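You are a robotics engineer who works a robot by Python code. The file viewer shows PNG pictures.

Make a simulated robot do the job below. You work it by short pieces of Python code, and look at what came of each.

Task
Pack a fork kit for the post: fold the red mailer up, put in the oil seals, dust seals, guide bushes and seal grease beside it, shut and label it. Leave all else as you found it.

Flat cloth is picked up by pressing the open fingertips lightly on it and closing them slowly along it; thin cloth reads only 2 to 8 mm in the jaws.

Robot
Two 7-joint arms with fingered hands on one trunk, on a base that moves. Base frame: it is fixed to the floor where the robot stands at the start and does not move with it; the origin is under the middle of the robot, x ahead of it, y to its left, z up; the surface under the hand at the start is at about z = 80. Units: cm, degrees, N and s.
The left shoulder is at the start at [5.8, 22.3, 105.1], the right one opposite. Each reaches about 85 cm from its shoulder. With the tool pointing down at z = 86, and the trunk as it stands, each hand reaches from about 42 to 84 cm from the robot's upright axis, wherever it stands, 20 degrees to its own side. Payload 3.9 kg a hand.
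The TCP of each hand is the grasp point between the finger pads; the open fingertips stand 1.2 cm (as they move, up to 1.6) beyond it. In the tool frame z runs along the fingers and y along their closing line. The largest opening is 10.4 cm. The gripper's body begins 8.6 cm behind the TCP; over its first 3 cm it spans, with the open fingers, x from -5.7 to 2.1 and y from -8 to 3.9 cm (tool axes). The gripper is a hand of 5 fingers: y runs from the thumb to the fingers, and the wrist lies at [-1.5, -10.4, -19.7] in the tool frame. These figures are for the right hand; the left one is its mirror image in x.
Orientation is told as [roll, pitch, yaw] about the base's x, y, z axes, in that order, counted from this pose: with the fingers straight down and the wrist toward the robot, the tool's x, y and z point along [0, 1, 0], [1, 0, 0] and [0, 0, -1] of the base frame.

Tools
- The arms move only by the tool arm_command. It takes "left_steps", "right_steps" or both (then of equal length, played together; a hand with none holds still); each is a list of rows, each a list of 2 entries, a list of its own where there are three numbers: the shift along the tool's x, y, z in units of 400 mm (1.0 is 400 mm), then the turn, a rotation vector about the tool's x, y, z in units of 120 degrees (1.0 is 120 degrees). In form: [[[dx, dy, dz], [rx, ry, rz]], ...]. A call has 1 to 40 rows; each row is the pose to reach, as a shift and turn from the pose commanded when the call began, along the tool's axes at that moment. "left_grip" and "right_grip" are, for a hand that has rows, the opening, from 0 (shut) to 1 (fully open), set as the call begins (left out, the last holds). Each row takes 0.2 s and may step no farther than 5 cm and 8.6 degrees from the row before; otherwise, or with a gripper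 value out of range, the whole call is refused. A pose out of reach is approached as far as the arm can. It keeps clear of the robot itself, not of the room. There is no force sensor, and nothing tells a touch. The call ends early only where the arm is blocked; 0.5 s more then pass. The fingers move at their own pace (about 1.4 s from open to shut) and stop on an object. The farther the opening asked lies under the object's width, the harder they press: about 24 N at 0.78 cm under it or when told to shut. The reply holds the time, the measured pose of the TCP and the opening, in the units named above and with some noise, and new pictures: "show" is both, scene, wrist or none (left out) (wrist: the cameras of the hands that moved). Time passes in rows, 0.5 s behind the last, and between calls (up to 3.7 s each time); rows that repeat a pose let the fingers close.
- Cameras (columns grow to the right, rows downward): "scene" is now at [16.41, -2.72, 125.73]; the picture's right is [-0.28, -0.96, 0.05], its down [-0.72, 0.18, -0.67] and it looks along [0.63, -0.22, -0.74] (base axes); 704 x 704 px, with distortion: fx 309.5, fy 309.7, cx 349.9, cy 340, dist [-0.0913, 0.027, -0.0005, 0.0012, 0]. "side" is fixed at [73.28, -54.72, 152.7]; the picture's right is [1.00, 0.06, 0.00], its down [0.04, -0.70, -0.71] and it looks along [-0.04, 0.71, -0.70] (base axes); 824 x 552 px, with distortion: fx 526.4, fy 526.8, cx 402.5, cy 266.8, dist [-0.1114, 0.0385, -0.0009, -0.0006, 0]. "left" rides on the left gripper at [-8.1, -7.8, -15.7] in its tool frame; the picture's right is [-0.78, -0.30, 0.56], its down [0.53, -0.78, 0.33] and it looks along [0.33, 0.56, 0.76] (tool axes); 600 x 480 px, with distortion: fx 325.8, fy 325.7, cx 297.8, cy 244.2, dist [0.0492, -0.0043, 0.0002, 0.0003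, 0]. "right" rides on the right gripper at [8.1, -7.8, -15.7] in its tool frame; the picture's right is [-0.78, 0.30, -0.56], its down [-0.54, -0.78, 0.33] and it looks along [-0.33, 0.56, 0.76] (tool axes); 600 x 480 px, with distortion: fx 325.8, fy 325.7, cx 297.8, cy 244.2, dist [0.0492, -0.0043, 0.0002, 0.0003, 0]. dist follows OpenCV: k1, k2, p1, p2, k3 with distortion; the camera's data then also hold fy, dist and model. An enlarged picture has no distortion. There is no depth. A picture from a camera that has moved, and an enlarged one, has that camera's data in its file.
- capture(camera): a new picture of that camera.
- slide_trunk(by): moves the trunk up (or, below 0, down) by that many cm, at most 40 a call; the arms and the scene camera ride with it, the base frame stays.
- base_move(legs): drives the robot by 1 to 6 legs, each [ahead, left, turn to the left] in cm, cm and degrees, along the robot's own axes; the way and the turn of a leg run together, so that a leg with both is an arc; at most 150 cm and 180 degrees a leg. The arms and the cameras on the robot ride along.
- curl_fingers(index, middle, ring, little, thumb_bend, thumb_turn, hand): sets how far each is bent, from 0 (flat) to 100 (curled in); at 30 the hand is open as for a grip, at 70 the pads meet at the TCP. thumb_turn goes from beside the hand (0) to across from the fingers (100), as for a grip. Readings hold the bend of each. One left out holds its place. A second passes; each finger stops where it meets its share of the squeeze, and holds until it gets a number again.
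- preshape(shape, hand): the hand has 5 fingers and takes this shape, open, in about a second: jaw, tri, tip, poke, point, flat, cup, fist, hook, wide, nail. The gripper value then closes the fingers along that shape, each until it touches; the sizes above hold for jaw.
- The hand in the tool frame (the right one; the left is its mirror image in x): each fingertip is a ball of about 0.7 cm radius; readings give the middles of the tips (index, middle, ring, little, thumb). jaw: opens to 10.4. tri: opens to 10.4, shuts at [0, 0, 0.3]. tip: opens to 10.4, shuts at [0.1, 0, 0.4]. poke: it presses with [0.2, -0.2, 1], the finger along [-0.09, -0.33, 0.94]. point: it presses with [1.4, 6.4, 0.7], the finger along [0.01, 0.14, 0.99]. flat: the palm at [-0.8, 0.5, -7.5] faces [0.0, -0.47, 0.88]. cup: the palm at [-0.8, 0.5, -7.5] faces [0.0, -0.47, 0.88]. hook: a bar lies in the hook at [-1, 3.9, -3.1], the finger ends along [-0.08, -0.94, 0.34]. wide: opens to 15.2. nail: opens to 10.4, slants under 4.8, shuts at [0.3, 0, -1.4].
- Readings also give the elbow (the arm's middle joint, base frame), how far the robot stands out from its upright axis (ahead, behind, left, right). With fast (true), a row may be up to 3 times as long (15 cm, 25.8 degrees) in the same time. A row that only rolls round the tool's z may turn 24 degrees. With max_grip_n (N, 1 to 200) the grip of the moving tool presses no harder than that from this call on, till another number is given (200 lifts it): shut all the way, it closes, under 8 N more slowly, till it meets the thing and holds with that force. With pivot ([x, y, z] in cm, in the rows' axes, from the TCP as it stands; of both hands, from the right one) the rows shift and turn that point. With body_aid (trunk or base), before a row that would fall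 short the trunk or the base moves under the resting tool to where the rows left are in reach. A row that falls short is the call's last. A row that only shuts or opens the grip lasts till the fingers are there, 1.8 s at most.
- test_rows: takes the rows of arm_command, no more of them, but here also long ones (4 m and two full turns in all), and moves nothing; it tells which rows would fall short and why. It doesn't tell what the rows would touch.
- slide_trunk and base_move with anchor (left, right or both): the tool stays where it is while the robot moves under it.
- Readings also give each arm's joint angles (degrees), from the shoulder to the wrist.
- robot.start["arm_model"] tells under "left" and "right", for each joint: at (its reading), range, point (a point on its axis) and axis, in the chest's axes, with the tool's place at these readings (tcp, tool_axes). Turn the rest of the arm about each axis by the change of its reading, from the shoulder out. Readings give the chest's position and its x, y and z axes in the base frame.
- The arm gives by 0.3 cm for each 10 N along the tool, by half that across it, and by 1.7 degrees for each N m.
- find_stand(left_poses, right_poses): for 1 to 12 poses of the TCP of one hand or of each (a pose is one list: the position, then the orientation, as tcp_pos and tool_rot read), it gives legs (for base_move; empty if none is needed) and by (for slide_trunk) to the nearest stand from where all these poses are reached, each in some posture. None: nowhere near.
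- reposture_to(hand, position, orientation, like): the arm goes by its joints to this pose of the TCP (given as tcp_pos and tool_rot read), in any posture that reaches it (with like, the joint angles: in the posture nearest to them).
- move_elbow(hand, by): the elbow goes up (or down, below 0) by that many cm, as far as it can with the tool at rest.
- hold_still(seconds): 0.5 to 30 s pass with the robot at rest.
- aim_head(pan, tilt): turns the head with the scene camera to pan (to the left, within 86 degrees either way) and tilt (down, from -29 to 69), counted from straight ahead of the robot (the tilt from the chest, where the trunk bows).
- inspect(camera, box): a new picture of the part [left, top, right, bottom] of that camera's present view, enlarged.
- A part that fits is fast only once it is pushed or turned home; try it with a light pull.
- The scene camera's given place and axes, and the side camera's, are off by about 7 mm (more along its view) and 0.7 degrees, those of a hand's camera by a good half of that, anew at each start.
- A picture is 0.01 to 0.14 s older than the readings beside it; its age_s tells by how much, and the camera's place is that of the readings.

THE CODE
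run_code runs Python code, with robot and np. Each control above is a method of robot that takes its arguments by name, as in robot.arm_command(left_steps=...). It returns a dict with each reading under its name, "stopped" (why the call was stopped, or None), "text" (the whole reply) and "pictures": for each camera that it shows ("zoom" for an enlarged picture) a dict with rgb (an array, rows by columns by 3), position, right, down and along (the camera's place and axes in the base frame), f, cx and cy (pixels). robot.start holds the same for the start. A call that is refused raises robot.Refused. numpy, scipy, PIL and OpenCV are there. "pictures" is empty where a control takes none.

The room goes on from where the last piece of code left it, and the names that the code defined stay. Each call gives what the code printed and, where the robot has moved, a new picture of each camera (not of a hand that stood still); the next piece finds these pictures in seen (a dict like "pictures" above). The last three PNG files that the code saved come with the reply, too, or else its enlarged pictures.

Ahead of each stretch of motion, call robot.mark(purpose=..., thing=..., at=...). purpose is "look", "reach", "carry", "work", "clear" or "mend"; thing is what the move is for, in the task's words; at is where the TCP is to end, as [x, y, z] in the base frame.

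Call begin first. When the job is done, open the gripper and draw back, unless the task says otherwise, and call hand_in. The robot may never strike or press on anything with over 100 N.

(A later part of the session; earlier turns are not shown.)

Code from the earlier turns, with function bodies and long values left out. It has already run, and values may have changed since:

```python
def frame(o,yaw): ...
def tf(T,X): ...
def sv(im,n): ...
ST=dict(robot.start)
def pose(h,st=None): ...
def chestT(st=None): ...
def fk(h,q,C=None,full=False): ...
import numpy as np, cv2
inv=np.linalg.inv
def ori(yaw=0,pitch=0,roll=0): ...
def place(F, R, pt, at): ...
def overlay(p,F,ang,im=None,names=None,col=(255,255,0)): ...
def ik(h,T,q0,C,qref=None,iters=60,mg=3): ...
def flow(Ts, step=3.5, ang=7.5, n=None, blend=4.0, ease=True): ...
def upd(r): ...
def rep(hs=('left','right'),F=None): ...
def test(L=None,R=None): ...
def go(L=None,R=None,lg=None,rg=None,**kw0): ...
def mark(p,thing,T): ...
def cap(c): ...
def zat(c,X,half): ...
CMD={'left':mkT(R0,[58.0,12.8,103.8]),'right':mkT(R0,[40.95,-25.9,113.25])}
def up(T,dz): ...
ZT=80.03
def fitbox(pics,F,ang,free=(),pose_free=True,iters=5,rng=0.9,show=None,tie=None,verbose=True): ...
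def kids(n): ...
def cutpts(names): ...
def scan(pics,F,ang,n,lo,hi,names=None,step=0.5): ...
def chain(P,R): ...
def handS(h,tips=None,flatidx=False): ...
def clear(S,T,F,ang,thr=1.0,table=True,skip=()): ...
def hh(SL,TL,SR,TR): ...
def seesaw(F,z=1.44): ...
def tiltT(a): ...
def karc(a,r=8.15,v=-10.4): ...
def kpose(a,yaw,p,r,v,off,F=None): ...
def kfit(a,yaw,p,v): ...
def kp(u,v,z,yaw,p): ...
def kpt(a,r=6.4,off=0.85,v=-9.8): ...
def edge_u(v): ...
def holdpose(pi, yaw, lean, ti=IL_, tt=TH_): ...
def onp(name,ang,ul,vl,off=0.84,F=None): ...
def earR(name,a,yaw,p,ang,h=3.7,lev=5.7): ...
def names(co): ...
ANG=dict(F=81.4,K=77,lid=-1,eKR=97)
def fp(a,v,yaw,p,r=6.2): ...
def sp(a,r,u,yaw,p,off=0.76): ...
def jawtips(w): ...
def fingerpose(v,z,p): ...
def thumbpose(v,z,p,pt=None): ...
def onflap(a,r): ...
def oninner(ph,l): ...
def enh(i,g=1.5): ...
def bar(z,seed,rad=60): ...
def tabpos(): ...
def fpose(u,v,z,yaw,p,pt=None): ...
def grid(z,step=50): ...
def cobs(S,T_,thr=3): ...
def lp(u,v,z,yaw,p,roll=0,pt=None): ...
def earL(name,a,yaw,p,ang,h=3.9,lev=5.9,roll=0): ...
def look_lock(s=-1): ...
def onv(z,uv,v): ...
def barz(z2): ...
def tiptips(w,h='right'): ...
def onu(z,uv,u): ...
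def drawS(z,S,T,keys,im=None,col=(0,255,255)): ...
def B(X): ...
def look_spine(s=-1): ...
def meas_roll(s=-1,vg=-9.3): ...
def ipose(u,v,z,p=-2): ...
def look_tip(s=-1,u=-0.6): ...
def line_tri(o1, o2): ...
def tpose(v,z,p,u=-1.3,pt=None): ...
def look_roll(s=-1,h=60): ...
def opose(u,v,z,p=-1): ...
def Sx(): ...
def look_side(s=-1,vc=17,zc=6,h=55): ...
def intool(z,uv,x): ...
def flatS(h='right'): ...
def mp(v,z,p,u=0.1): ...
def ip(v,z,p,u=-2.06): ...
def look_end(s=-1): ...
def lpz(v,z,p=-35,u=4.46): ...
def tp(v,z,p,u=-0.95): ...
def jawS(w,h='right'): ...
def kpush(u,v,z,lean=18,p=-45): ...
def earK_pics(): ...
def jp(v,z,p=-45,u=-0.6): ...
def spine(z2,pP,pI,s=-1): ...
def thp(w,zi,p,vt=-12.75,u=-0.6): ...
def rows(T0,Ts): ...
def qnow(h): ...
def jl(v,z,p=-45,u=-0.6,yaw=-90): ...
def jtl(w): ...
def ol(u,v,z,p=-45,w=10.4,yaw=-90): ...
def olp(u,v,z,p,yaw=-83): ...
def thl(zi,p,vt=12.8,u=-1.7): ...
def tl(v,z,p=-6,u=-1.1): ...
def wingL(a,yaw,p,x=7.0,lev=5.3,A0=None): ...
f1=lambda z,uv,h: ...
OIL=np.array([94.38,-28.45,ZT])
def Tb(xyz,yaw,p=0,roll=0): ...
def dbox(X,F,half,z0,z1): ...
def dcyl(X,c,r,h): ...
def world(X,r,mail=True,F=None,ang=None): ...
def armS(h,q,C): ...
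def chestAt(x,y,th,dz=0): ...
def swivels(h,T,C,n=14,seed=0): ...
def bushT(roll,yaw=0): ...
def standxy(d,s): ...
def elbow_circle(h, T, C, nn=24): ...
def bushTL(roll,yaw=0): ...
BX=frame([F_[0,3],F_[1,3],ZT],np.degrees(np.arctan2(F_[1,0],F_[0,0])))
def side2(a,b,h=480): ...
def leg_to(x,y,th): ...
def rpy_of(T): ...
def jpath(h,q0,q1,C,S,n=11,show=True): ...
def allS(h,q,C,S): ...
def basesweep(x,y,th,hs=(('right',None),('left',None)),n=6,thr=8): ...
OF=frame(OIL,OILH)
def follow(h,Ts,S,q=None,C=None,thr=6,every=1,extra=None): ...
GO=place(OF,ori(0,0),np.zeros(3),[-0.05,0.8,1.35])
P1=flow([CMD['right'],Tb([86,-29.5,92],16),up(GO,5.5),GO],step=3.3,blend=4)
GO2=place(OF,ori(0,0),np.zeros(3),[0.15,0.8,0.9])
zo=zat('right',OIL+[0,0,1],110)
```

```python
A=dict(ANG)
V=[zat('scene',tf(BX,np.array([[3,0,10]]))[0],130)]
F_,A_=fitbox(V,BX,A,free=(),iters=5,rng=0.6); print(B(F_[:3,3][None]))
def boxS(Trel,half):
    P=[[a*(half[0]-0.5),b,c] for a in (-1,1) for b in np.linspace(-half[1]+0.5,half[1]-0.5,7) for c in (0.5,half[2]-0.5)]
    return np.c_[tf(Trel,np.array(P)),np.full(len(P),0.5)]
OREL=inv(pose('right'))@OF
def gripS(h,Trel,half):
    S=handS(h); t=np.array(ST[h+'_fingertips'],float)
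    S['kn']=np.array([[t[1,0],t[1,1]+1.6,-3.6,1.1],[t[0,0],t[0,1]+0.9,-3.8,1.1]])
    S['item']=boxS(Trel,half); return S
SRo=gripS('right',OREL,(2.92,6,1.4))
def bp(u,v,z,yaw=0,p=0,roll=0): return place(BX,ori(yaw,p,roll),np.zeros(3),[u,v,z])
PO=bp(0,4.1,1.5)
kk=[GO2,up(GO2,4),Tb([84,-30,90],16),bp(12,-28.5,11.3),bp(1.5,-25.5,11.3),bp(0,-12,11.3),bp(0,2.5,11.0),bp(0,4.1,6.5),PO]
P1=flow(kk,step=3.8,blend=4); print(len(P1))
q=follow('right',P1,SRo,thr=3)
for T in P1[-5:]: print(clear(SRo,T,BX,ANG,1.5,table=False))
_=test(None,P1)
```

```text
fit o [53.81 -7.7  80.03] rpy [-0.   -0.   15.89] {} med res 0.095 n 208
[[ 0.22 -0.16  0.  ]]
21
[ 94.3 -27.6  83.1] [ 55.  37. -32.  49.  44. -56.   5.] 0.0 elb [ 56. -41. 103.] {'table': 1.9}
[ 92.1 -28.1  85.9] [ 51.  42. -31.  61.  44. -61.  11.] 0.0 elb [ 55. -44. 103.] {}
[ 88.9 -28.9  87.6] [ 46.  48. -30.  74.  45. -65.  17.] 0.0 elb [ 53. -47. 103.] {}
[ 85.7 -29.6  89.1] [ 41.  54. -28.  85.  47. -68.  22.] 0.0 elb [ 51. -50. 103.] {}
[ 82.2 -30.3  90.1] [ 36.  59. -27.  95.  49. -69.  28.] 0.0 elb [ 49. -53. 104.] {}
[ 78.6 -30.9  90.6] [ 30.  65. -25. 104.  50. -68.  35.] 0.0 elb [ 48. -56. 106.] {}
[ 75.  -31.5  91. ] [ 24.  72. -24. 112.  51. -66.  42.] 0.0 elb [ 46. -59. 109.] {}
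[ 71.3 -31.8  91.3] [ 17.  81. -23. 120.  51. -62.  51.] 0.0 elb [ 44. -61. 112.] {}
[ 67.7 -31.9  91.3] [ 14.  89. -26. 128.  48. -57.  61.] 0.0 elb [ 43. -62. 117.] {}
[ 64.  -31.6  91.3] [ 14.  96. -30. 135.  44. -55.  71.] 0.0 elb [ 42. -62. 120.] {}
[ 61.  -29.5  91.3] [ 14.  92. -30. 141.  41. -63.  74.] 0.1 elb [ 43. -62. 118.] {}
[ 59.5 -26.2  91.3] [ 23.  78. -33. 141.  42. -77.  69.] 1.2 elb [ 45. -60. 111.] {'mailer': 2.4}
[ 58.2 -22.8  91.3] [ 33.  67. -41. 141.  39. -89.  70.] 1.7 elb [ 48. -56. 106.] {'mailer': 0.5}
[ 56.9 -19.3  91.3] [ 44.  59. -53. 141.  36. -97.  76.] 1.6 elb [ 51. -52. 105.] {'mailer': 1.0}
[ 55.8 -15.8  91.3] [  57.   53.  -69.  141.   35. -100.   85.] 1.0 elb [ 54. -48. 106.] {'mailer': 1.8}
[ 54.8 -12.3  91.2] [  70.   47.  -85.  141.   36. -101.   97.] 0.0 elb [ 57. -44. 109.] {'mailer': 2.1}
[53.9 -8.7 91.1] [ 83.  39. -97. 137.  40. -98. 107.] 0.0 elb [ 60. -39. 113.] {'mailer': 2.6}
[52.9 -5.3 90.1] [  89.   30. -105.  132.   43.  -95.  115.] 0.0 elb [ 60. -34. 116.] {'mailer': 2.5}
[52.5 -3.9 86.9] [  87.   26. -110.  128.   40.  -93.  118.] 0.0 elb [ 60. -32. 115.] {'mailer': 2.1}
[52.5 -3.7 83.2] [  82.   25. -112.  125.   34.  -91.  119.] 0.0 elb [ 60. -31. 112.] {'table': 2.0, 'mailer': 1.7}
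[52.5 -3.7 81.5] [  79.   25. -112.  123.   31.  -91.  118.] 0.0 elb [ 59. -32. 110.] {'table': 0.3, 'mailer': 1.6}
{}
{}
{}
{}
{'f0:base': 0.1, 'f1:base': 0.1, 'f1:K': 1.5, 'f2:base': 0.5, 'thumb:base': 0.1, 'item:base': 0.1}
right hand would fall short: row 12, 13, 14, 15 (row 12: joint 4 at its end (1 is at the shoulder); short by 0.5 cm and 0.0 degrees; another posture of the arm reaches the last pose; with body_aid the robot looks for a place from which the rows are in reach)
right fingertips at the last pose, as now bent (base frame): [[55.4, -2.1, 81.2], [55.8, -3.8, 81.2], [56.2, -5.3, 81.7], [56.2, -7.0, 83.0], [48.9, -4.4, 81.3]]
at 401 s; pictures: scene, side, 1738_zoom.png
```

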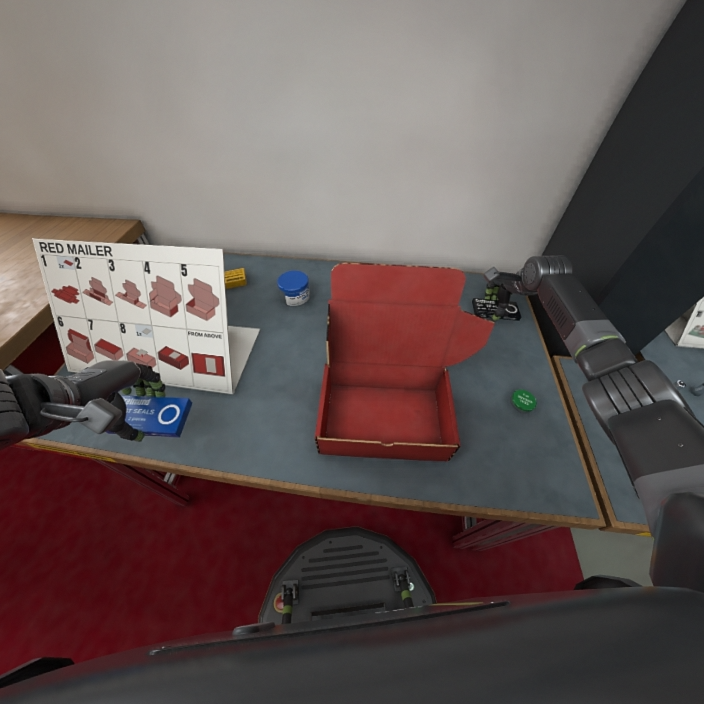

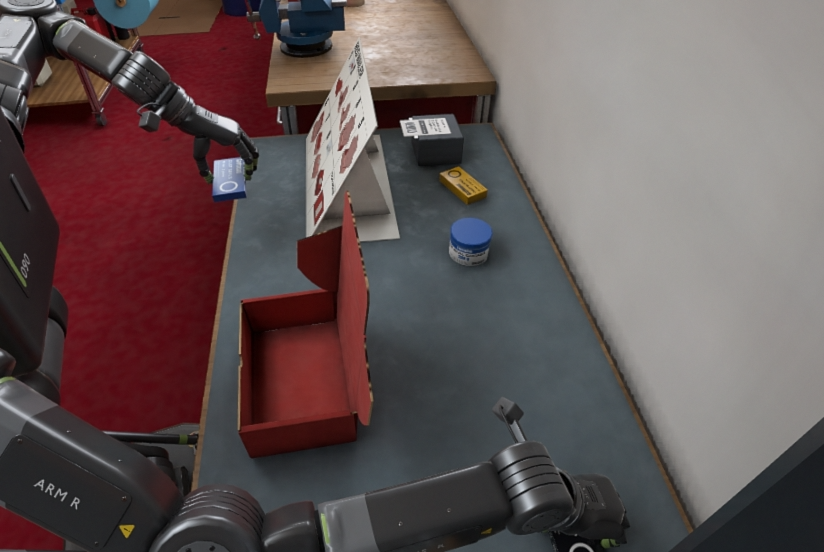

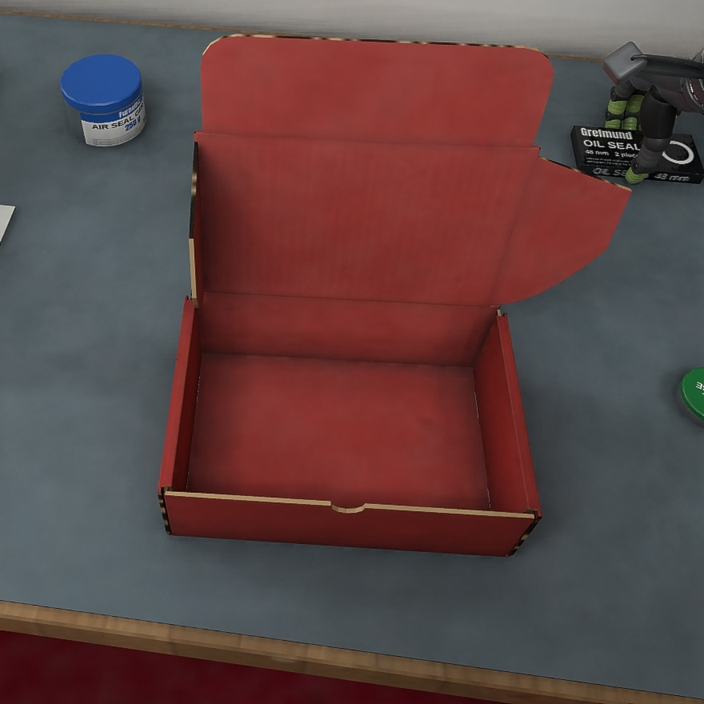

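```python
print(ST['trunk travel left (down, up)'])
C10=up(chestT(),9.8); C10[:3,3]+=-1.5*C10[:3,0]*np.array([1,1,0])
kk=[up(GO2,9.8),Tb([84,-30,91.5],16),bp(12,-28.5,11.3),bp(1.3,-25.5,11.3),bp(-0.3,-12,11.3),bp(0,2.5,11.0),bp(0,4.1,6.5),PO]
P1=flow(kk,step=3.8,blend=4); print(len(P1))
q=follow('right',P1,SRo,C=C10,thr=4)
```

```text
[-29.3, 9.9]
20
[ 92.2 -28.1  90.9] [ 52.  37. -32.  50.  44. -54.   6.] 0.0 elb [ 54. -42. 112.] {}
[ 88.6 -28.9  91.2] [ 44.  43. -31.  65.  43. -57.  14.] 0.0 elb [ 51. -46. 110.] {}
[ 85.1 -29.7  91.4] [ 37.  48. -29.  77.  43. -59.  20.] 0.0 elb [ 49. -49. 110.] {}
[ 81.5 -30.4  91.5] [ 30.  53. -27.  87.  42. -60.  26.] 0.0 elb [ 47. -52. 110.] {}
[ 77.9 -31.   91.4] [ 23.  57. -25.  96.  41. -60.  33.] 0.0 elb [ 45. -55. 111.] {}
[ 74.3 -31.6  91.4] [ 15.  62. -23. 104.  39. -59.  39.] 0.0 elb [ 43. -57. 112.] {}
[ 70.7 -31.9  91.3] [  7.  66. -20. 112.  37. -58.  46.] 0.0 elb [ 42. -59. 114.] {}
[ 67.  -31.9  91.3] [ -1.  70. -18. 119.  33. -58.  53.] 0.0 elb [ 40. -61. 116.] {}
[ 63.4 -31.5  91.3] [ -8.  72. -16. 126.  28. -59.  61.] 0.0 elb [ 39. -62. 117.] {}
[ 60.6 -29.3  91.3] [ -7.  68. -18. 131.  23. -65.  63.] 0.0 elb [ 39. -61. 115.] {}
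[ 59.2 -26.   91.3] [  0.  61. -24. 133.  19. -74.  62.] 0.0 elb [ 39. -59. 111.] {'mailer': 2.8}
[ 57.8 -22.6  91.3] [  6.  54. -31. 134.  15. -81.  62.] 0.0 elb [ 40. -56. 108.] {'mailer': 2.3}
[ 56.6 -19.2  91.3] [ 12.  47. -37. 134.  11. -87.  62.] 0.0 elb [ 41. -52. 105.] {'mailer': 2.3}
[ 55.5 -15.7  91.3] [ 17.  41. -43. 132.   8. -93.  63.] 0.0 elb [ 42. -49. 103.] {'mailer': 2.2}
[ 54.6 -12.1  91.2] [ 21.  35. -49. 130.   5. -97.  65.] 0.0 elb [ 43. -45. 102.] {'mailer': 2.2}
[53.7 -8.6 91.1] [  25.   29.  -53.  126.    2. -100.   66.] 0.0 elb [ 44. -41. 101.] {'mailer': 2.7}
[52.9 -5.3 90.1] [  26.   23.  -56.  121.   -1. -100.   66.] 0.0 elb [ 43. -38. 100.] {'mailer': 2.5}
[52.5 -3.9 86.8] [ 23.  20. -57. 116.  -5. -95.  67.] 0.0 elb [ 42. -37.  99.] {'mailer': 2.1}
[52.5 -3.7 83.2] [ 21.  20. -57. 110.  -8. -89.  68.] 0.0 elb [ 40. -38.  98.] {'table': 1.9, 'mailer': 1.7}
[52.5 -3.7 81.5] [ 19.  19. -57. 108.  -9. -86.  68.] 0.0 elb [ 39. -38.  98.] {'table': 0.3, 'mailer': 1.6}
at 401 s; pictures: none, as the robot has not moved
```

```python
mark('carry','oil seals',PO)
r=upd(robot.slide_trunk(by=9.5)); print(r['stopped'],ST['chest position'],ST['trunk travel left (down, up)'])
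CMD['left']=pose('left'); CMD['right']=pose('right'); rep()
BX=frame([53.68,-7.66,ZT],15.6)
PO=bp(0,4.1,1.5)
kk=[CMD['right'],Tb([84,-30,91.5],16),bp(12,-28.5,11.5),bp(1.0,-25.5,11.5),bp(-0.4,-12,11.5),bp(-0.2,2.5,11.2),bp(0,4.1,8.5)]
P1=flow(kk,step=3.9,blend=4)
t_=test(None,P1)
```

```text
None [13.93, -14.85, 127.75] [-38.8, 0.4]
left tcp [ 35.11  26.22 104.65] box [-8.85 37.5  24.62] rpy [-0.5   0.3   1.47] dev [0. 0. 0.] 0.0 deg open 5.25 jaw
   q [-24.7, 103.7, 10.7, 141.8, 51.0, -50.5, 66.6] tips(box) [[-5.48, 37.0, 24.21], [-5.43, 38.69, 24.24], [-5.47, 40.38, 24.51], [-5.95, 41.86, 25.71], [-12.3, 37.45, 24.31]]
right tcp [ 94.19 -27.56  90.28] box [ 33.92 -29.99  10.25] rpy [-0.    0.2   0.67] dev [0. 0. 0.] 0.0 deg open 5.2 jaw
   q [51.1, 29.9, -17.5, 41.3, 34.1, -54.1, -3.4] tips(box) [[37.3, -29.31, 9.83], [37.27, -31.05, 9.81], [37.32, -32.78, 10.15], [36.86, -34.18, 11.55], [30.37, -30.02, 9.94]]
every row is in reach
right fingertips at the last pose, as now bent (base frame): [[55.6, -2.3, 88.3], [56.0, -3.9, 88.3], [56.5, -5.6, 88.6], [56.5, -7.1, 90.0], [49.2, -4.7, 88.4]]
at 403 s; pictures: scene, right, left, side
```

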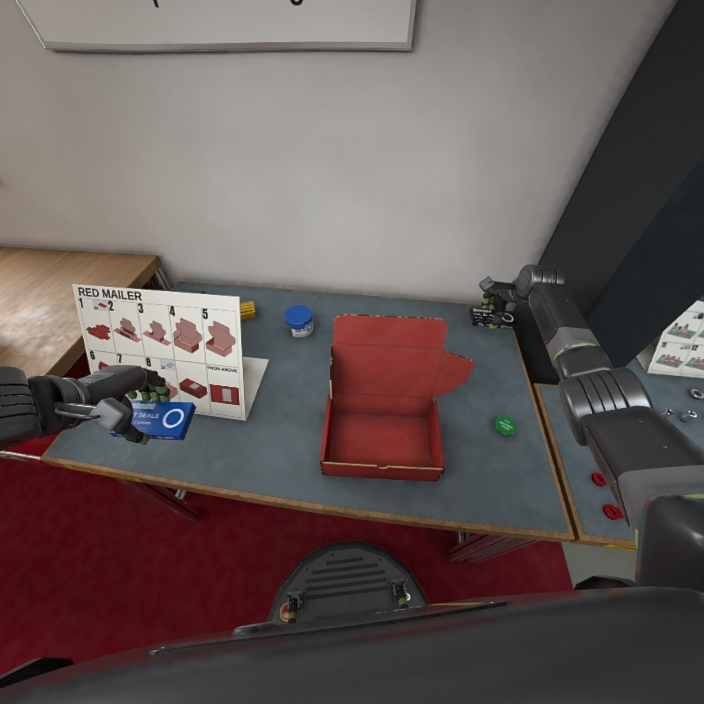

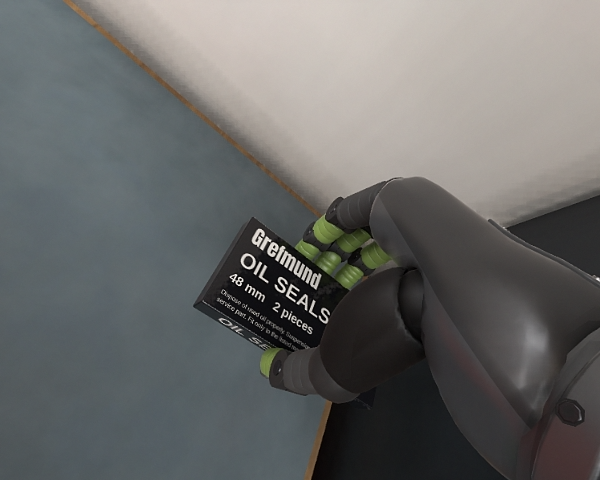

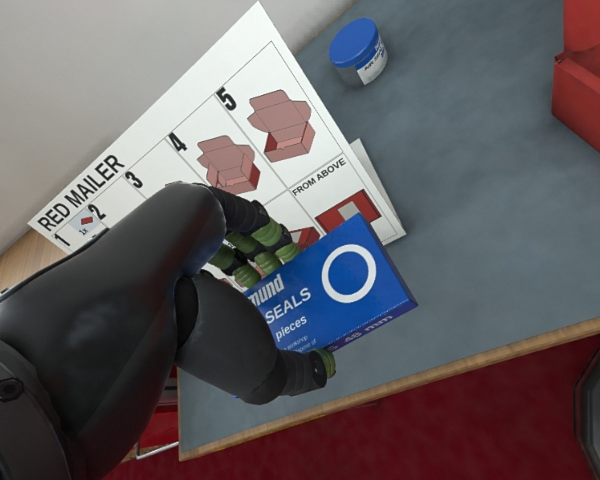

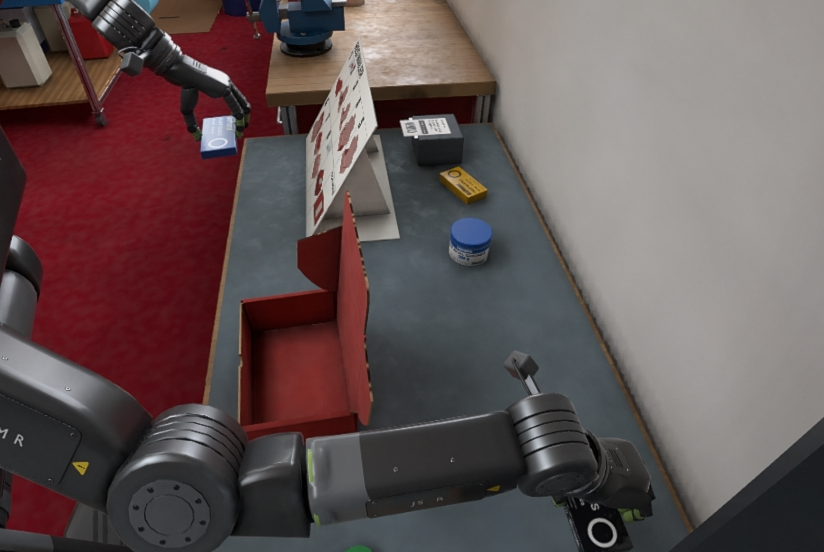

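```python
PO=bp(0,4.1,1.5)
kk=[CMD['right'],Tb([84,-30,91.5],16),bp(12,-28.5,11.5),bp(1.0,-25.5,11.5),bp(-0.4,-12,11.5),bp(-0.2,2.5,11.2),bp(0,4.1,7.0),bp(0,4.1,2.6)]
P1=flow(kk,step=3.9,blend=4)+[PO]
r=go(None,P1); rep(('right',))
zs=zat('scene',tf(BX,np.array([[0,0,4]]))[0],75); sv(overlay(zs,BX,ANG,im=enh(zs['rgb'],1.5),names=['F','K','SL','SR']),'a')
```

```text
right tcp [52.62 -3.72 81.8 ] box [0.04 4.08 1.77] rpy [-0.1  0.1  0.3] dev [ 0.04 -0.02  0.27] 0.3 deg open 5.19 jaw
   q [6.5, 12.2, -44.4, 108.8, -16.8, -83.1, 54.5] tips(box) [[3.42, 4.74, 1.35], [3.38, 3.0, 1.34], [3.42, 1.27, 1.68], [2.95, -0.13, 3.08], [-3.51, 4.07, 1.46]]
at 408 s; pictures: scene, right, side, a.png
```

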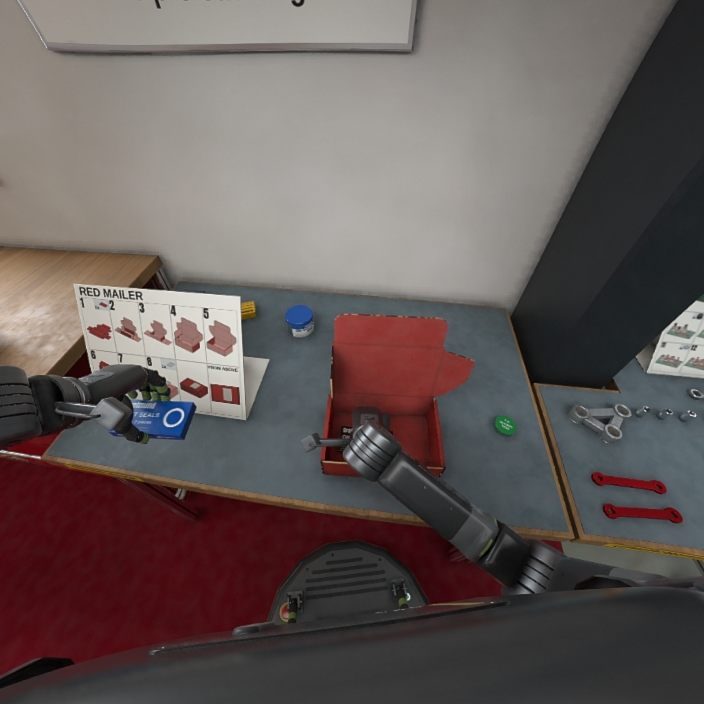

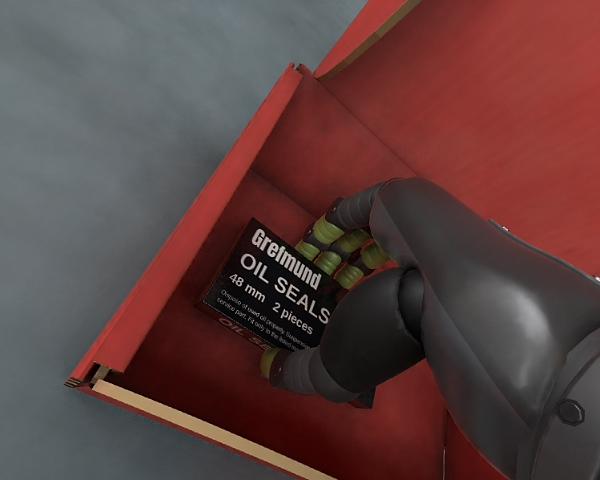

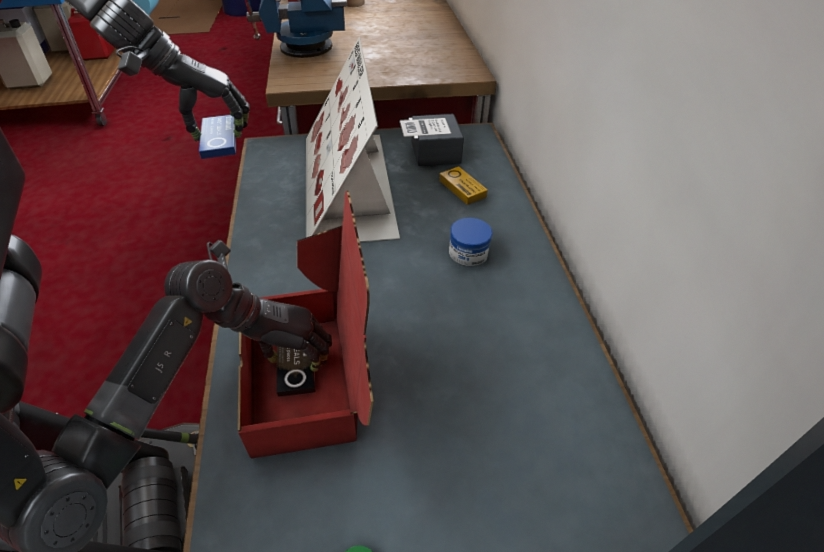

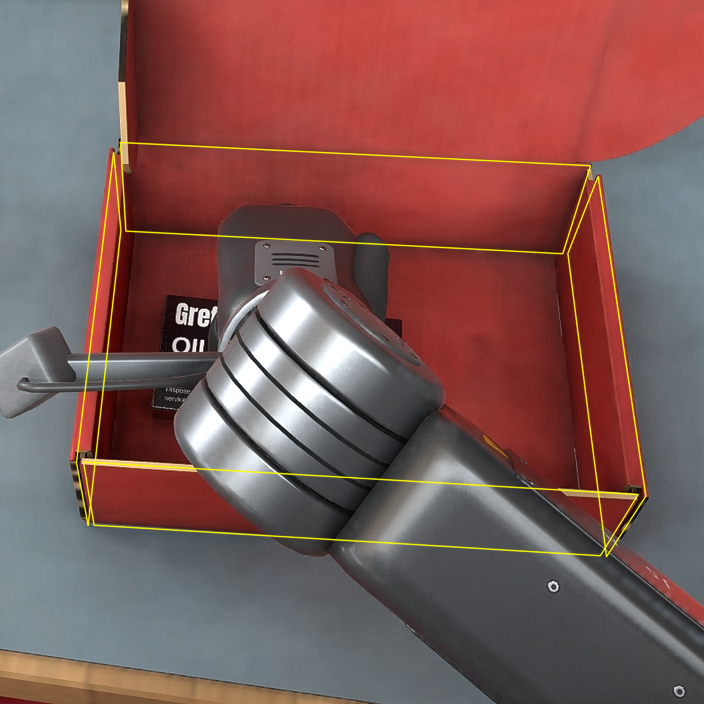

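```python
DREL=inv(Tb([36.54,37.33,81.49],5.3))@frame([36.58,37.62,ZT],5.05)
SLd=gripS('left',DREL,(2.95,6,1.5))
SRe=jawS(7.3)
PARK=Tb([62,-34,98],15)
kR=[up(PO,-0.3),bp(-0.2,4.1,7),bp(-1.0,2,12.5),bp(-2,-12,14),bp(-1.5,-23,16),PARK]
PRx=[up(PO,-0.3)]*2+flow(kR,step=3.9,blend=3)
PD=bp(0,3.0,3.0)
kL=[CMD['left'],bp(-8,17,18),bp(-6,3.6,13),bp(-0.3,3.0,10.8),bp(0,3.0,4.2)]
PLx=flow(kL,step=3.6,blend=4)+[PD]
PLx=[CMD['left']]*5+PLx
n=max(len(PLx),len(PRx)); PRx+=[PRx[-1]]*(n-len(PRx)); PLx+=[PLx[-1]]*(n-len(PLx)); print(n)
ql,qr=qnow('left'),qnow('right'); C=chestT()
for a,b in zip(PLx,PRx):
    ql,e1=ik('left',a,ql,C); qr,e2=ik('right',b,qr,C)
    XL,_,PLj=allS('left',ql,C,SLd); XR,_,PRj=allS('right',qr,C,SRe)
    dd=(np.linalg.norm(XL[:,None,:3]-XR[None,:,:3],axis=2)-XL[:,3][:,None]-XR[:,3][None]).min()
    print(B(a[:3,3][None]).round(1)[0],ql.round(0),round(e1,1),clear(SLd,a,BX,ANG,1.5,table=False),'|',B(b[:3,3][None]).round(1)[0],round(e2,1),clear(SRe,b,BX,ANG,1.2,table=False,skip=('base',)),round(dd,1))
_=test(PLx,PRx)
```

```text
21
[-8.8 37.6 24.6] [-26. 105.  13. 141.  53. -50.  67.] 0.1 {} | [0.  4.1 1.2] 0.0 {'f1:K': 1.1} 17.7
[-8.8 37.6 24.6] [-26. 105.  13. 141.  53. -50.  67.] 0.1 {} | [0.  4.1 1.2] 0.0 {'f1:K': 1.1} 17.7
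[-8.8 37.6 24.6] [-26. 105.  13. 141.  53. -50.  67.] 0.1 {} | [-0.1  4.1  3.5] 0.0 {} 17.1
[-8.8 37.6 24.6] [-26. 105.  13. 141.  53. -50.  66.] 0.1 {} | [-0.3  3.8  7.2] 0.0 {} 17.0
[-8.8 37.6 24.6] [-26. 105.  13. 141.  53. -50.  66.] 0.1 {} | [-0.8  2.6 10.8] 0.0 {} 18.5
[-8.7 35.7 24. ] [-37. 109.  21. 141.  51. -50.  72.] 0.7 {} | [-1.2 -0.5 12.8] 0.0 {} 18.3
[-8.6 32.5 23. ] [-48. 117.  30. 141.  47. -51.  83.] 1.4 {} | [-1.4 -4.3 13.2] 0.0 {} 18.0
[-8.5 29.3 21.9] [-55. 127.  35. 141.  43. -53.  94.] 1.7 {} | [-1.7 -8.  13.6] 0.0 {} 17.6
[-8.3 26.  20.9] [-60. 136.  40. 141.  41. -57. 104.] 1.8 {} | [ -1.9 -11.8  14. ] 0.0 {} 17.1
[-8.2 22.8 19.9] [-63. 144.  41. 141.  38. -60. 113.] 1.4 {} | [ -1.8 -15.5  14.6] 0.3 {} 17.6
[-8.1 19.6 18.8] [-63. 144.  41. 141.  37. -56. 114.] 2.9 {} | [ -1.7 -19.2  15.3] 0.2 {} 21.0
[-7.8 16.4 17.8] [-63. 144.  41. 141.  35. -52. 115.] 5.3 {} | [ -1.2 -22.9  16.1] 0.0 {} 24.3
[-7.4 13.3 16.6] [-63. 144.  41. 141.  34. -49. 117.] 7.9 {} | [  0.2 -26.2  17.4] 0.0 {} 27.6
[-7.  10.2 15.4] [-63. 144.  42. 140.  33. -45. 117.] 10.5 {} | [  0.9 -27.6  18. ] 0.0 {} 28.6
[-6.5  7.  14.3] [-63. 144.  42. 139.  33. -42. 118.] 13.3 {} | [  0.9 -27.6  18. ] 0.0 {} 28.5
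[-5.3  4.2 12.9] [-63. 144.  42. 138.  32. -38. 118.] 16.1 {} | [  0.9 -27.6  18. ] 0.0 {} 28.2
[-2.4  3.2 11.6] [-63. 144.  41. 135.  32. -35. 117.] 17.9 {} | [  0.9 -27.6  18. ] 0.0 {} 28.5
[-0.4  3.   9.1] [-63. 144.  39. 132.  29. -32. 118.] 19.8 {} | [  0.9 -27.6  18. ] 0.0 {} 29.8
[-0.1  3.   5.7] [-63. 144.  36. 132.  25. -30. 121.] 21.9 {} | [  0.9 -27.6  18. ] 0.0 {} 30.7
[-0.   3.   4.2] [-63. 144.  34. 131.  23. -29. 122.] 22.9 {} | [  0.9 -27.6  18. ] 0.0 {} 31.1
[-0.  3.  3.] [-63. 144.  33. 131.  22. -29. 123.] 23.6 {'f1:K': 1.4, 'item:base': 1.3} | [  0.9 -27.6  18. ] 0.0 {} 31.4
left hand would fall short: row 7, 8, 9, 10, 11, 12, 13, 14, 15, 16, 17, 18, 19, 20, 21 (row 7: joint 4 at its end (1 is at the shoulder); short by 2.2 cm and 0.0 degrees; the last pose is in reach with the trunk moved by -15.0 cm; with body_aid the robot looks for a place from which the rows are in reach)
left fingertips at the last pose, as now bent (base frame): [[56.3, -4.4, 82.8], [55.9, -2.7, 82.8], [55.5, -1.1, 83.1], [54.6, 0.2, 84.4], [49.5, -5.7, 82.9]]
right fingertips at the last pose, as now bent (base frame): [[65.1, -32.6, 97.8], [65.4, -34.2, 97.8], [65.9, -35.9, 98.1], [65.9, -37.4, 99.5], [58.6, -34.9, 97.9]]
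at 408 s; pictures: scene, side
```

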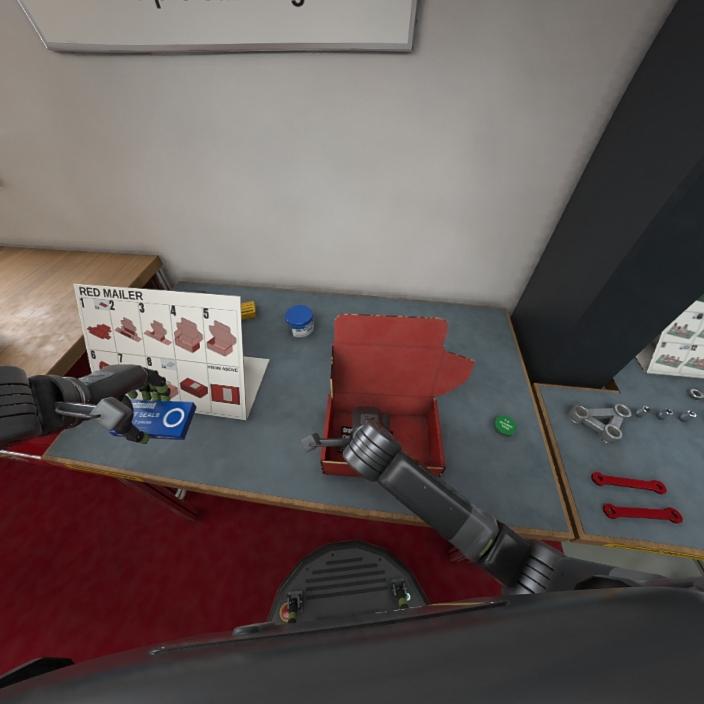

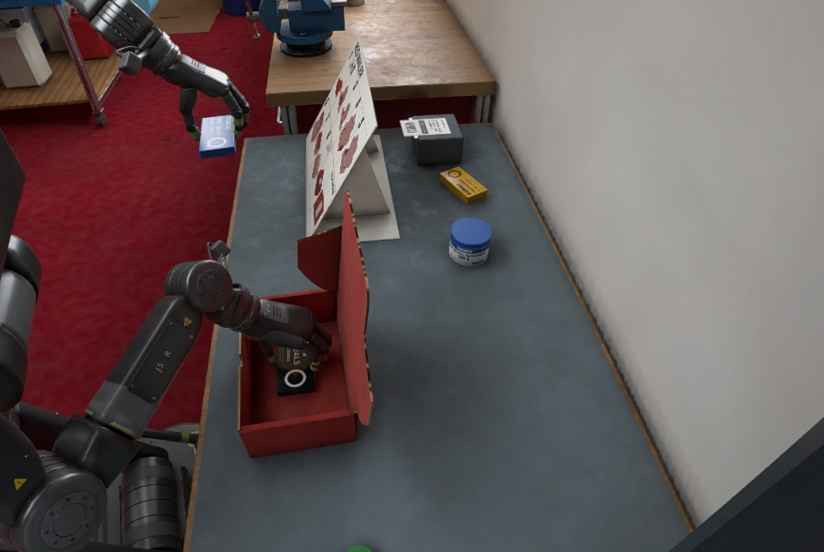

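```python
kL=[CMD['left'],bp(-5,33,14.5),bp(-5.5,20,11.8),bp(-5,3.6,11.5),bp(-0.3,3.0,10.6),bp(0,3.0,4.2)]
PLx=flow(kL,step=3.7,blend=4)+[PD]
q=follow('left',PLx,SLd,thr=2.5)
t_=test(PLx,None)
print()
q0=qnow('left'); qq,e=ik('left',CMD['left'],q0,chestT(),qref=np.array([-5,70,-10,141,55,-80,45.])); print(qq.round(0),e,fk('left',qq,chestT(),True)[1][3].round(0),ST['left_elbow'])
```

```text
[ 36.   25.6 102.8] [-35. 111.  15. 140.  44. -47.  77.] 0.0 elb [  3.  38. 136.] {}
[37.5 24.5 99.7] [-47. 120.  19. 138.  32. -44.  92.] 0.0 elb [  8.  38. 137.] {}
[39.  23.3 96.7] [-56. 128.  21. 135.  22. -44. 106.] 0.0 elb [ 14.  38. 137.] {}
[40.3 21.  94.4] [-63. 137.  23. 133.  17. -48. 117.] 0.0 elb [ 19.  37. 137.] {}
[41.2 17.6 93.4] [-63. 144.  23. 134.  16. -47. 124.] 1.4 elb [ 22.  35. 138.] {}
[42.  14.2 92.7] [-63. 144.  26. 135.  19. -45. 123.] 3.7 elb [ 22.  35. 138.] {}
[42.9 10.8 92.1] [-63. 144.  28. 135.  21. -43. 122.] 6.0 elb [ 22.  35. 138.] {}
[43.9  7.4 91.8] [-63. 144.  31. 136.  24. -42. 121.] 8.3 elb [ 22.  34. 138.] {}
[44.9  3.9 91.7] [-63. 144.  34. 136.  26. -40. 120.] 10.6 elb [ 22.  34. 138.] {}
[46.   0.5 91.6] [-63. 144.  37. 137.  28. -39. 119.] 12.9 elb [ 23.  34. 138.] {}
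[47.1 -2.9 91.6] [-63. 144.  39. 137.  29. -38. 119.] 15.4 elb [ 23.  34. 138.] {}
[49.6 -5.2 91.2] [-63. 144.  41. 135.  31. -35. 118.] 17.8 elb [ 23.  34. 138.] {}
[52.4 -4.9 89.4] [-63. 144.  39. 132.  29. -32. 118.] 19.6 elb [ 23.  34. 138.] {}
[52.8 -4.8 85.8] [-63. 144.  36. 132.  25. -30. 121.] 21.8 elb [ 22.  34. 138.] {}
[52.9 -4.8 84.2] [-63. 144.  34. 131.  23. -29. 122.] 22.9 elb [ 22.  34. 138.] {}
[52.9 -4.8 83. ] [-63. 144.  33. 131.  22. -29. 123.] 23.6 elb [ 22.  34. 138.] {}
left hand would fall short: row 6, 7, 8, 9, 10, 11, 12, 13, 14, 15, 16 (row 6: joint 1, 2 at its end (1 is at the shoulder); short by 3.5 cm and 0.0 degrees; the last pose is in reach with the trunk moved by -15.0 cm; with body_aid the robot looks for a place from which the rows are in reach)
left fingertips at the last pose, as now bent (base frame): [[56.3, -4.4, 82.8], [55.9, -2.7, 82.8], [55.5, -1.1, 83.1], [54.6, 0.2, 84.4], [49.5, -5.7, 82.9]]

[-28. 103.  16. 141.  53. -52.  65.] 0.13856572656710112 [ -1.  38. 133.] [-0.63, 37.91, 133.75]
at 408 s; pictures: scene, side
```

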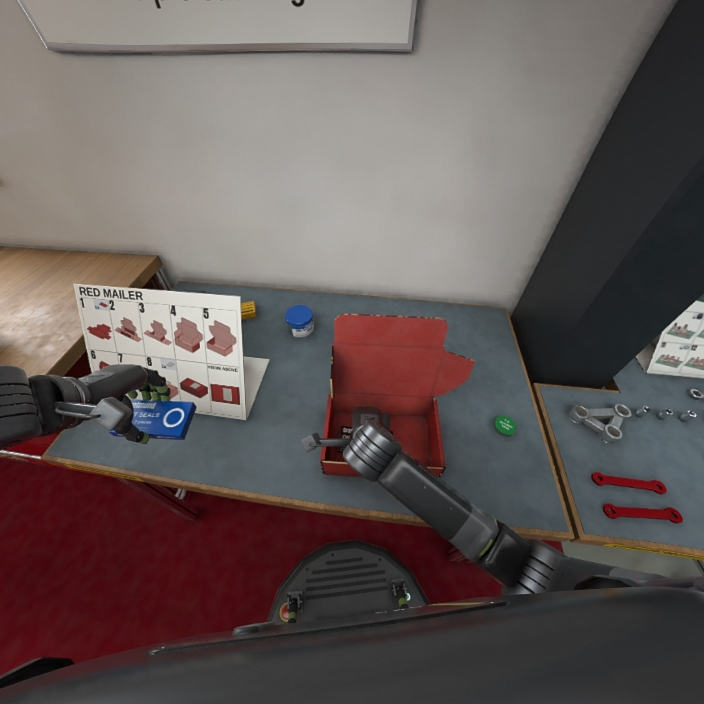

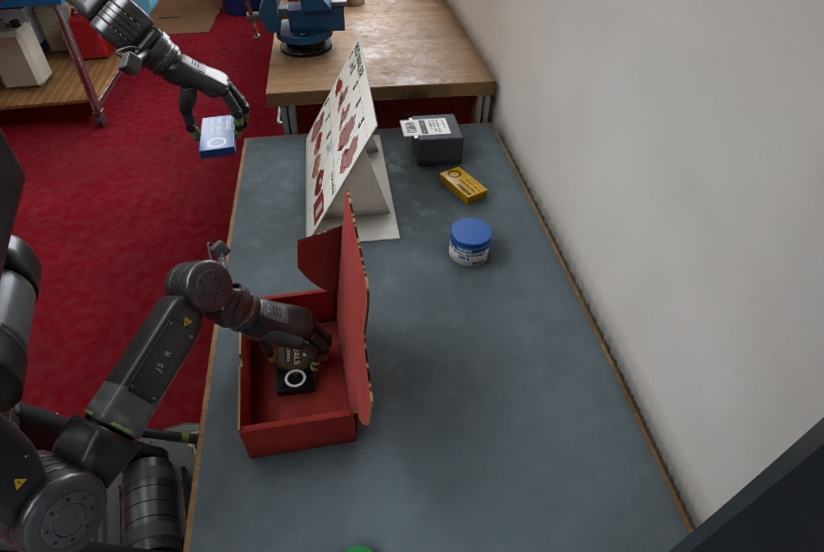

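```python
C=chestT()
TgL=bp(-7.0,6.5,14.5)
for q0 in ([15,55,-35,125,25,-85,55],[25,45,-45,120,20,-90,60]):
    q1,e=ik('left',TgL,np.array(q0,float),C,qref=np.array(q0,float)); print(q1.round(0),e)
    for s in np.linspace(0,1,9):
        q=qnow('left')+(q1-qnow('left'))*s; X,E,P=allS('left',q,C,SLd); o=world(X[:,:3],X[:,3])
        print('  ',B(E[:3,3][None]).round(0)[0],np.round(rpy_of(E)),P[3].round(0),{k:round(float(v),1) for k,v in o.items() if v<8})
PRx=[up(PO,-0.3)]*2+flow(kR,step=3.9,blend=3)
_=test(None,PRx)
```

```text
[  25.    9.  -64.  126.   -4. -108.   55.] 0.0038394785957802835
   [-9. 38. 24.] [-0.  0. 17.] [ -1.  38. 134.] {}
   [-10.  41.  21.] [-0. -0. 25.] [ -4.  38. 128.] {}
   [-10.  42.  17.] [-1.  1. 31.] [ -5.  37. 121.] {}
   [-11.  40.  13.] [-2.  4. 34.] [ -5.  35. 114.] {}
   [-10.  36.  10.] [-2.  6. 34.] [ -2.  32. 108.] {}
   [-9. 29.  8.] [-3.  8. 32.] [  2.  29. 103.] {'table': 6.2}
   [-8. 22.  8.] [-3.  7. 27.] [  8.  25. 100.] {'table': 6.4, 'mailer': 3.9}
   [-7. 14. 11.] [-2.  5. 22.] [14. 21. 98.] {'mailer': 1.2}
   [-7.  6. 14.] [-0. -0. 16.] [20. 16. 98.] {'mailer': 3.7}
[  35.   12.  -72.  126.    4. -108.   67.] 0.003648586244865867
   [-9. 38. 24.] [-0.  0. 17.] [ -1.  38. 134.] {}
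   [-10.  41.  21.] [-1.  1. 26.] [ -4.  38. 128.] {}
   [-11.  42.  17.] [-3.  3. 33.] [ -5.  37. 122.] {}
   [-11.  39.  14.] [-4.  6. 37.] [ -4.  35. 115.] {}
   [-10.  34.  11.] [-6.  9. 37.] [ -1.  33. 109.] {}
   [-9. 28.  9.] [-6. 10. 34.] [  4.  31. 105.] {'table': 6.6}
   [-8. 21.  9.] [-6.  9. 29.] [ 10.  28. 102.] {'table': 7.0, 'mailer': 3.0}
   [-7. 13. 11.] [-4.  6. 22.] [ 16.  24. 101.] {'mailer': 1.8}
   [-7.  6. 14.] [-0. -0. 16.] [ 23.  20. 101.] {'mailer': 3.7}
every row is in reach
right fingertips at the last pose, as now bent (base frame): [[65.1, -32.6, 97.8], [65.4, -34.2, 97.8], [65.9, -35.9, 98.1], [65.9, -37.4, 99.5], [58.6, -34.9, 97.9]]
at 408 s; pictures: scene, side
```

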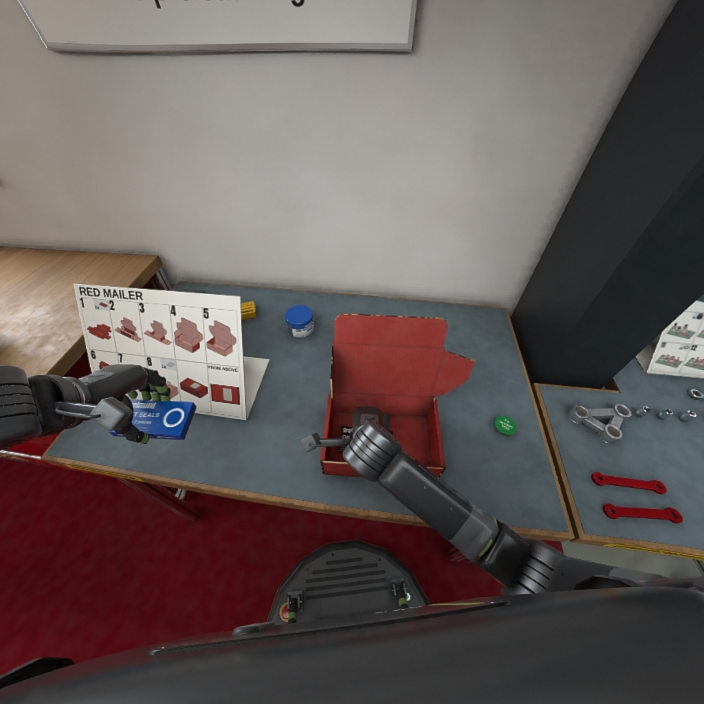

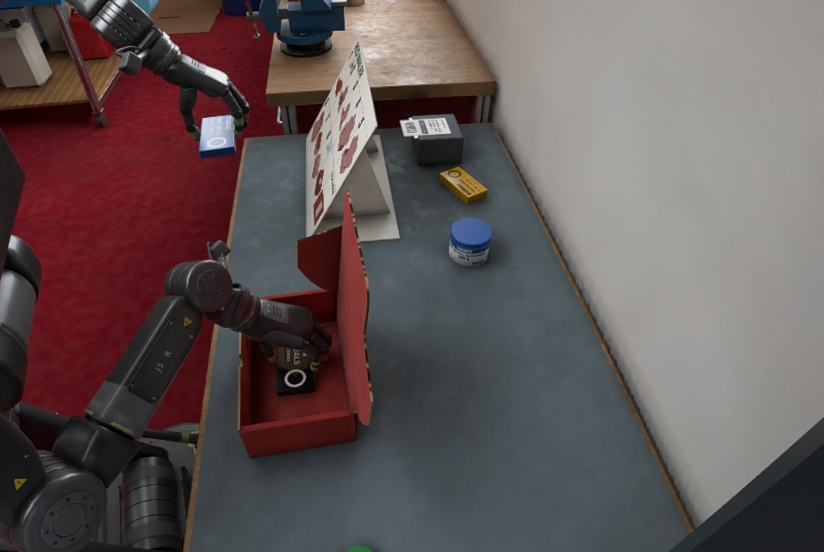

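```python
print(ANG)
print(pose('right').round(2)); print(pose('left').round(2))
print(qnow('right'),qnow('left'))
print(len(PRx))
```

```text
{'F': 90.5, 'K': 85, 'lid': -2, 'eKR': 90.0, 'eFR': 90.0, 'SR': 90.0, 'PR': 88.0, 'IR': 90.0, 'eKL': 90.0, 'eFL': 90.0, 'SL': 90.0, 'wL': 92, 'PL': 88.0, 'IL': 90.0, 'tuck': 2, 'wR': 2}
[[-0.27  0.96 -0.   52.62]
 [ 0.96  0.27 -0.   -3.72]
 [-0.   -0.   -1.   81.8 ]
 [ 0.    0.    0.    1.  ]]
[[ -0.29   0.96   0.    34.96]
 [  0.96   0.29  -0.01  26.22]
 [ -0.01  -0.    -1.   104.79]
 [  0.     0.     0.     1.  ]]
[  6.5  12.2 -44.4 108.8 -16.8 -83.1  54.5] [-24.9 104.   11.1 141.9  51.1 -50.5  66.8]
14
at 408 s; pictures: none, as the robot has not moved
```

```python
a=cap('scene'); b=cap('side'); c=cap('right')
from PIL import Image
sv(a['rgb'],'a'); sv(b['rgb'],'b'); sv(c['rgb'],'c')
import inspect
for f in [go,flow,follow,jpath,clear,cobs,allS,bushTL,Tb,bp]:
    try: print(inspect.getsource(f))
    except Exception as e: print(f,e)
```

```text
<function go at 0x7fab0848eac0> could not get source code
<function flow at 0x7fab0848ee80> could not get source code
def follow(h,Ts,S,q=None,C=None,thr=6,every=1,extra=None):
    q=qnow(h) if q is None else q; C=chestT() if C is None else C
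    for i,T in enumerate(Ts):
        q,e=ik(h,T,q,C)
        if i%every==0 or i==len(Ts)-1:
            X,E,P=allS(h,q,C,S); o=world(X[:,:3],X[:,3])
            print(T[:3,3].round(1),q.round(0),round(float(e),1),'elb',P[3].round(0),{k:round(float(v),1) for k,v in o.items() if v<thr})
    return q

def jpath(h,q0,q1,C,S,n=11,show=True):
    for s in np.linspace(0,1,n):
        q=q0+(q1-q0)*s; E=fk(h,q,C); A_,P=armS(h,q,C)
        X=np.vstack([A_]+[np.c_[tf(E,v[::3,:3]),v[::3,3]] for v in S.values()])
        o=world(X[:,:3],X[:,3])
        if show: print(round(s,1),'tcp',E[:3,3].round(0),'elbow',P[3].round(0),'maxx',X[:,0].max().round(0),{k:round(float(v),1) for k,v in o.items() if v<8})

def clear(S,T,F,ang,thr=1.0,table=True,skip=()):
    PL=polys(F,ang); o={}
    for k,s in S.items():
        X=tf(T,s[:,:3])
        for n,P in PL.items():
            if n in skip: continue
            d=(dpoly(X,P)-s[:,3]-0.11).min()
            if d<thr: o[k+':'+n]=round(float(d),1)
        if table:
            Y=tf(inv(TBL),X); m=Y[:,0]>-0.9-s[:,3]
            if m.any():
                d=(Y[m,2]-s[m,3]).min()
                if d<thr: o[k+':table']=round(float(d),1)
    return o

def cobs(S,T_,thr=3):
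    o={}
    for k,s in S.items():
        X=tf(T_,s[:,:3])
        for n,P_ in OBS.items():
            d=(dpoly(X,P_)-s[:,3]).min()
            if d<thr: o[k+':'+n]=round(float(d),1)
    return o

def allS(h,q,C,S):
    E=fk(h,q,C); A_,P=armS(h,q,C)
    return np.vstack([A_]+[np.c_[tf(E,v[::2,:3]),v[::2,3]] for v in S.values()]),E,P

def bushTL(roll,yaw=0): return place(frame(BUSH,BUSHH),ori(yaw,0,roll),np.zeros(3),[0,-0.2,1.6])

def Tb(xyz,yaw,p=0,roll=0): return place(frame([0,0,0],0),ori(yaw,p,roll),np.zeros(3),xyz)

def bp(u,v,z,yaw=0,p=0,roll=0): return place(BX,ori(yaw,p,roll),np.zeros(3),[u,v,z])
at 408 s; pictures: a.png, b.png, c.png
```

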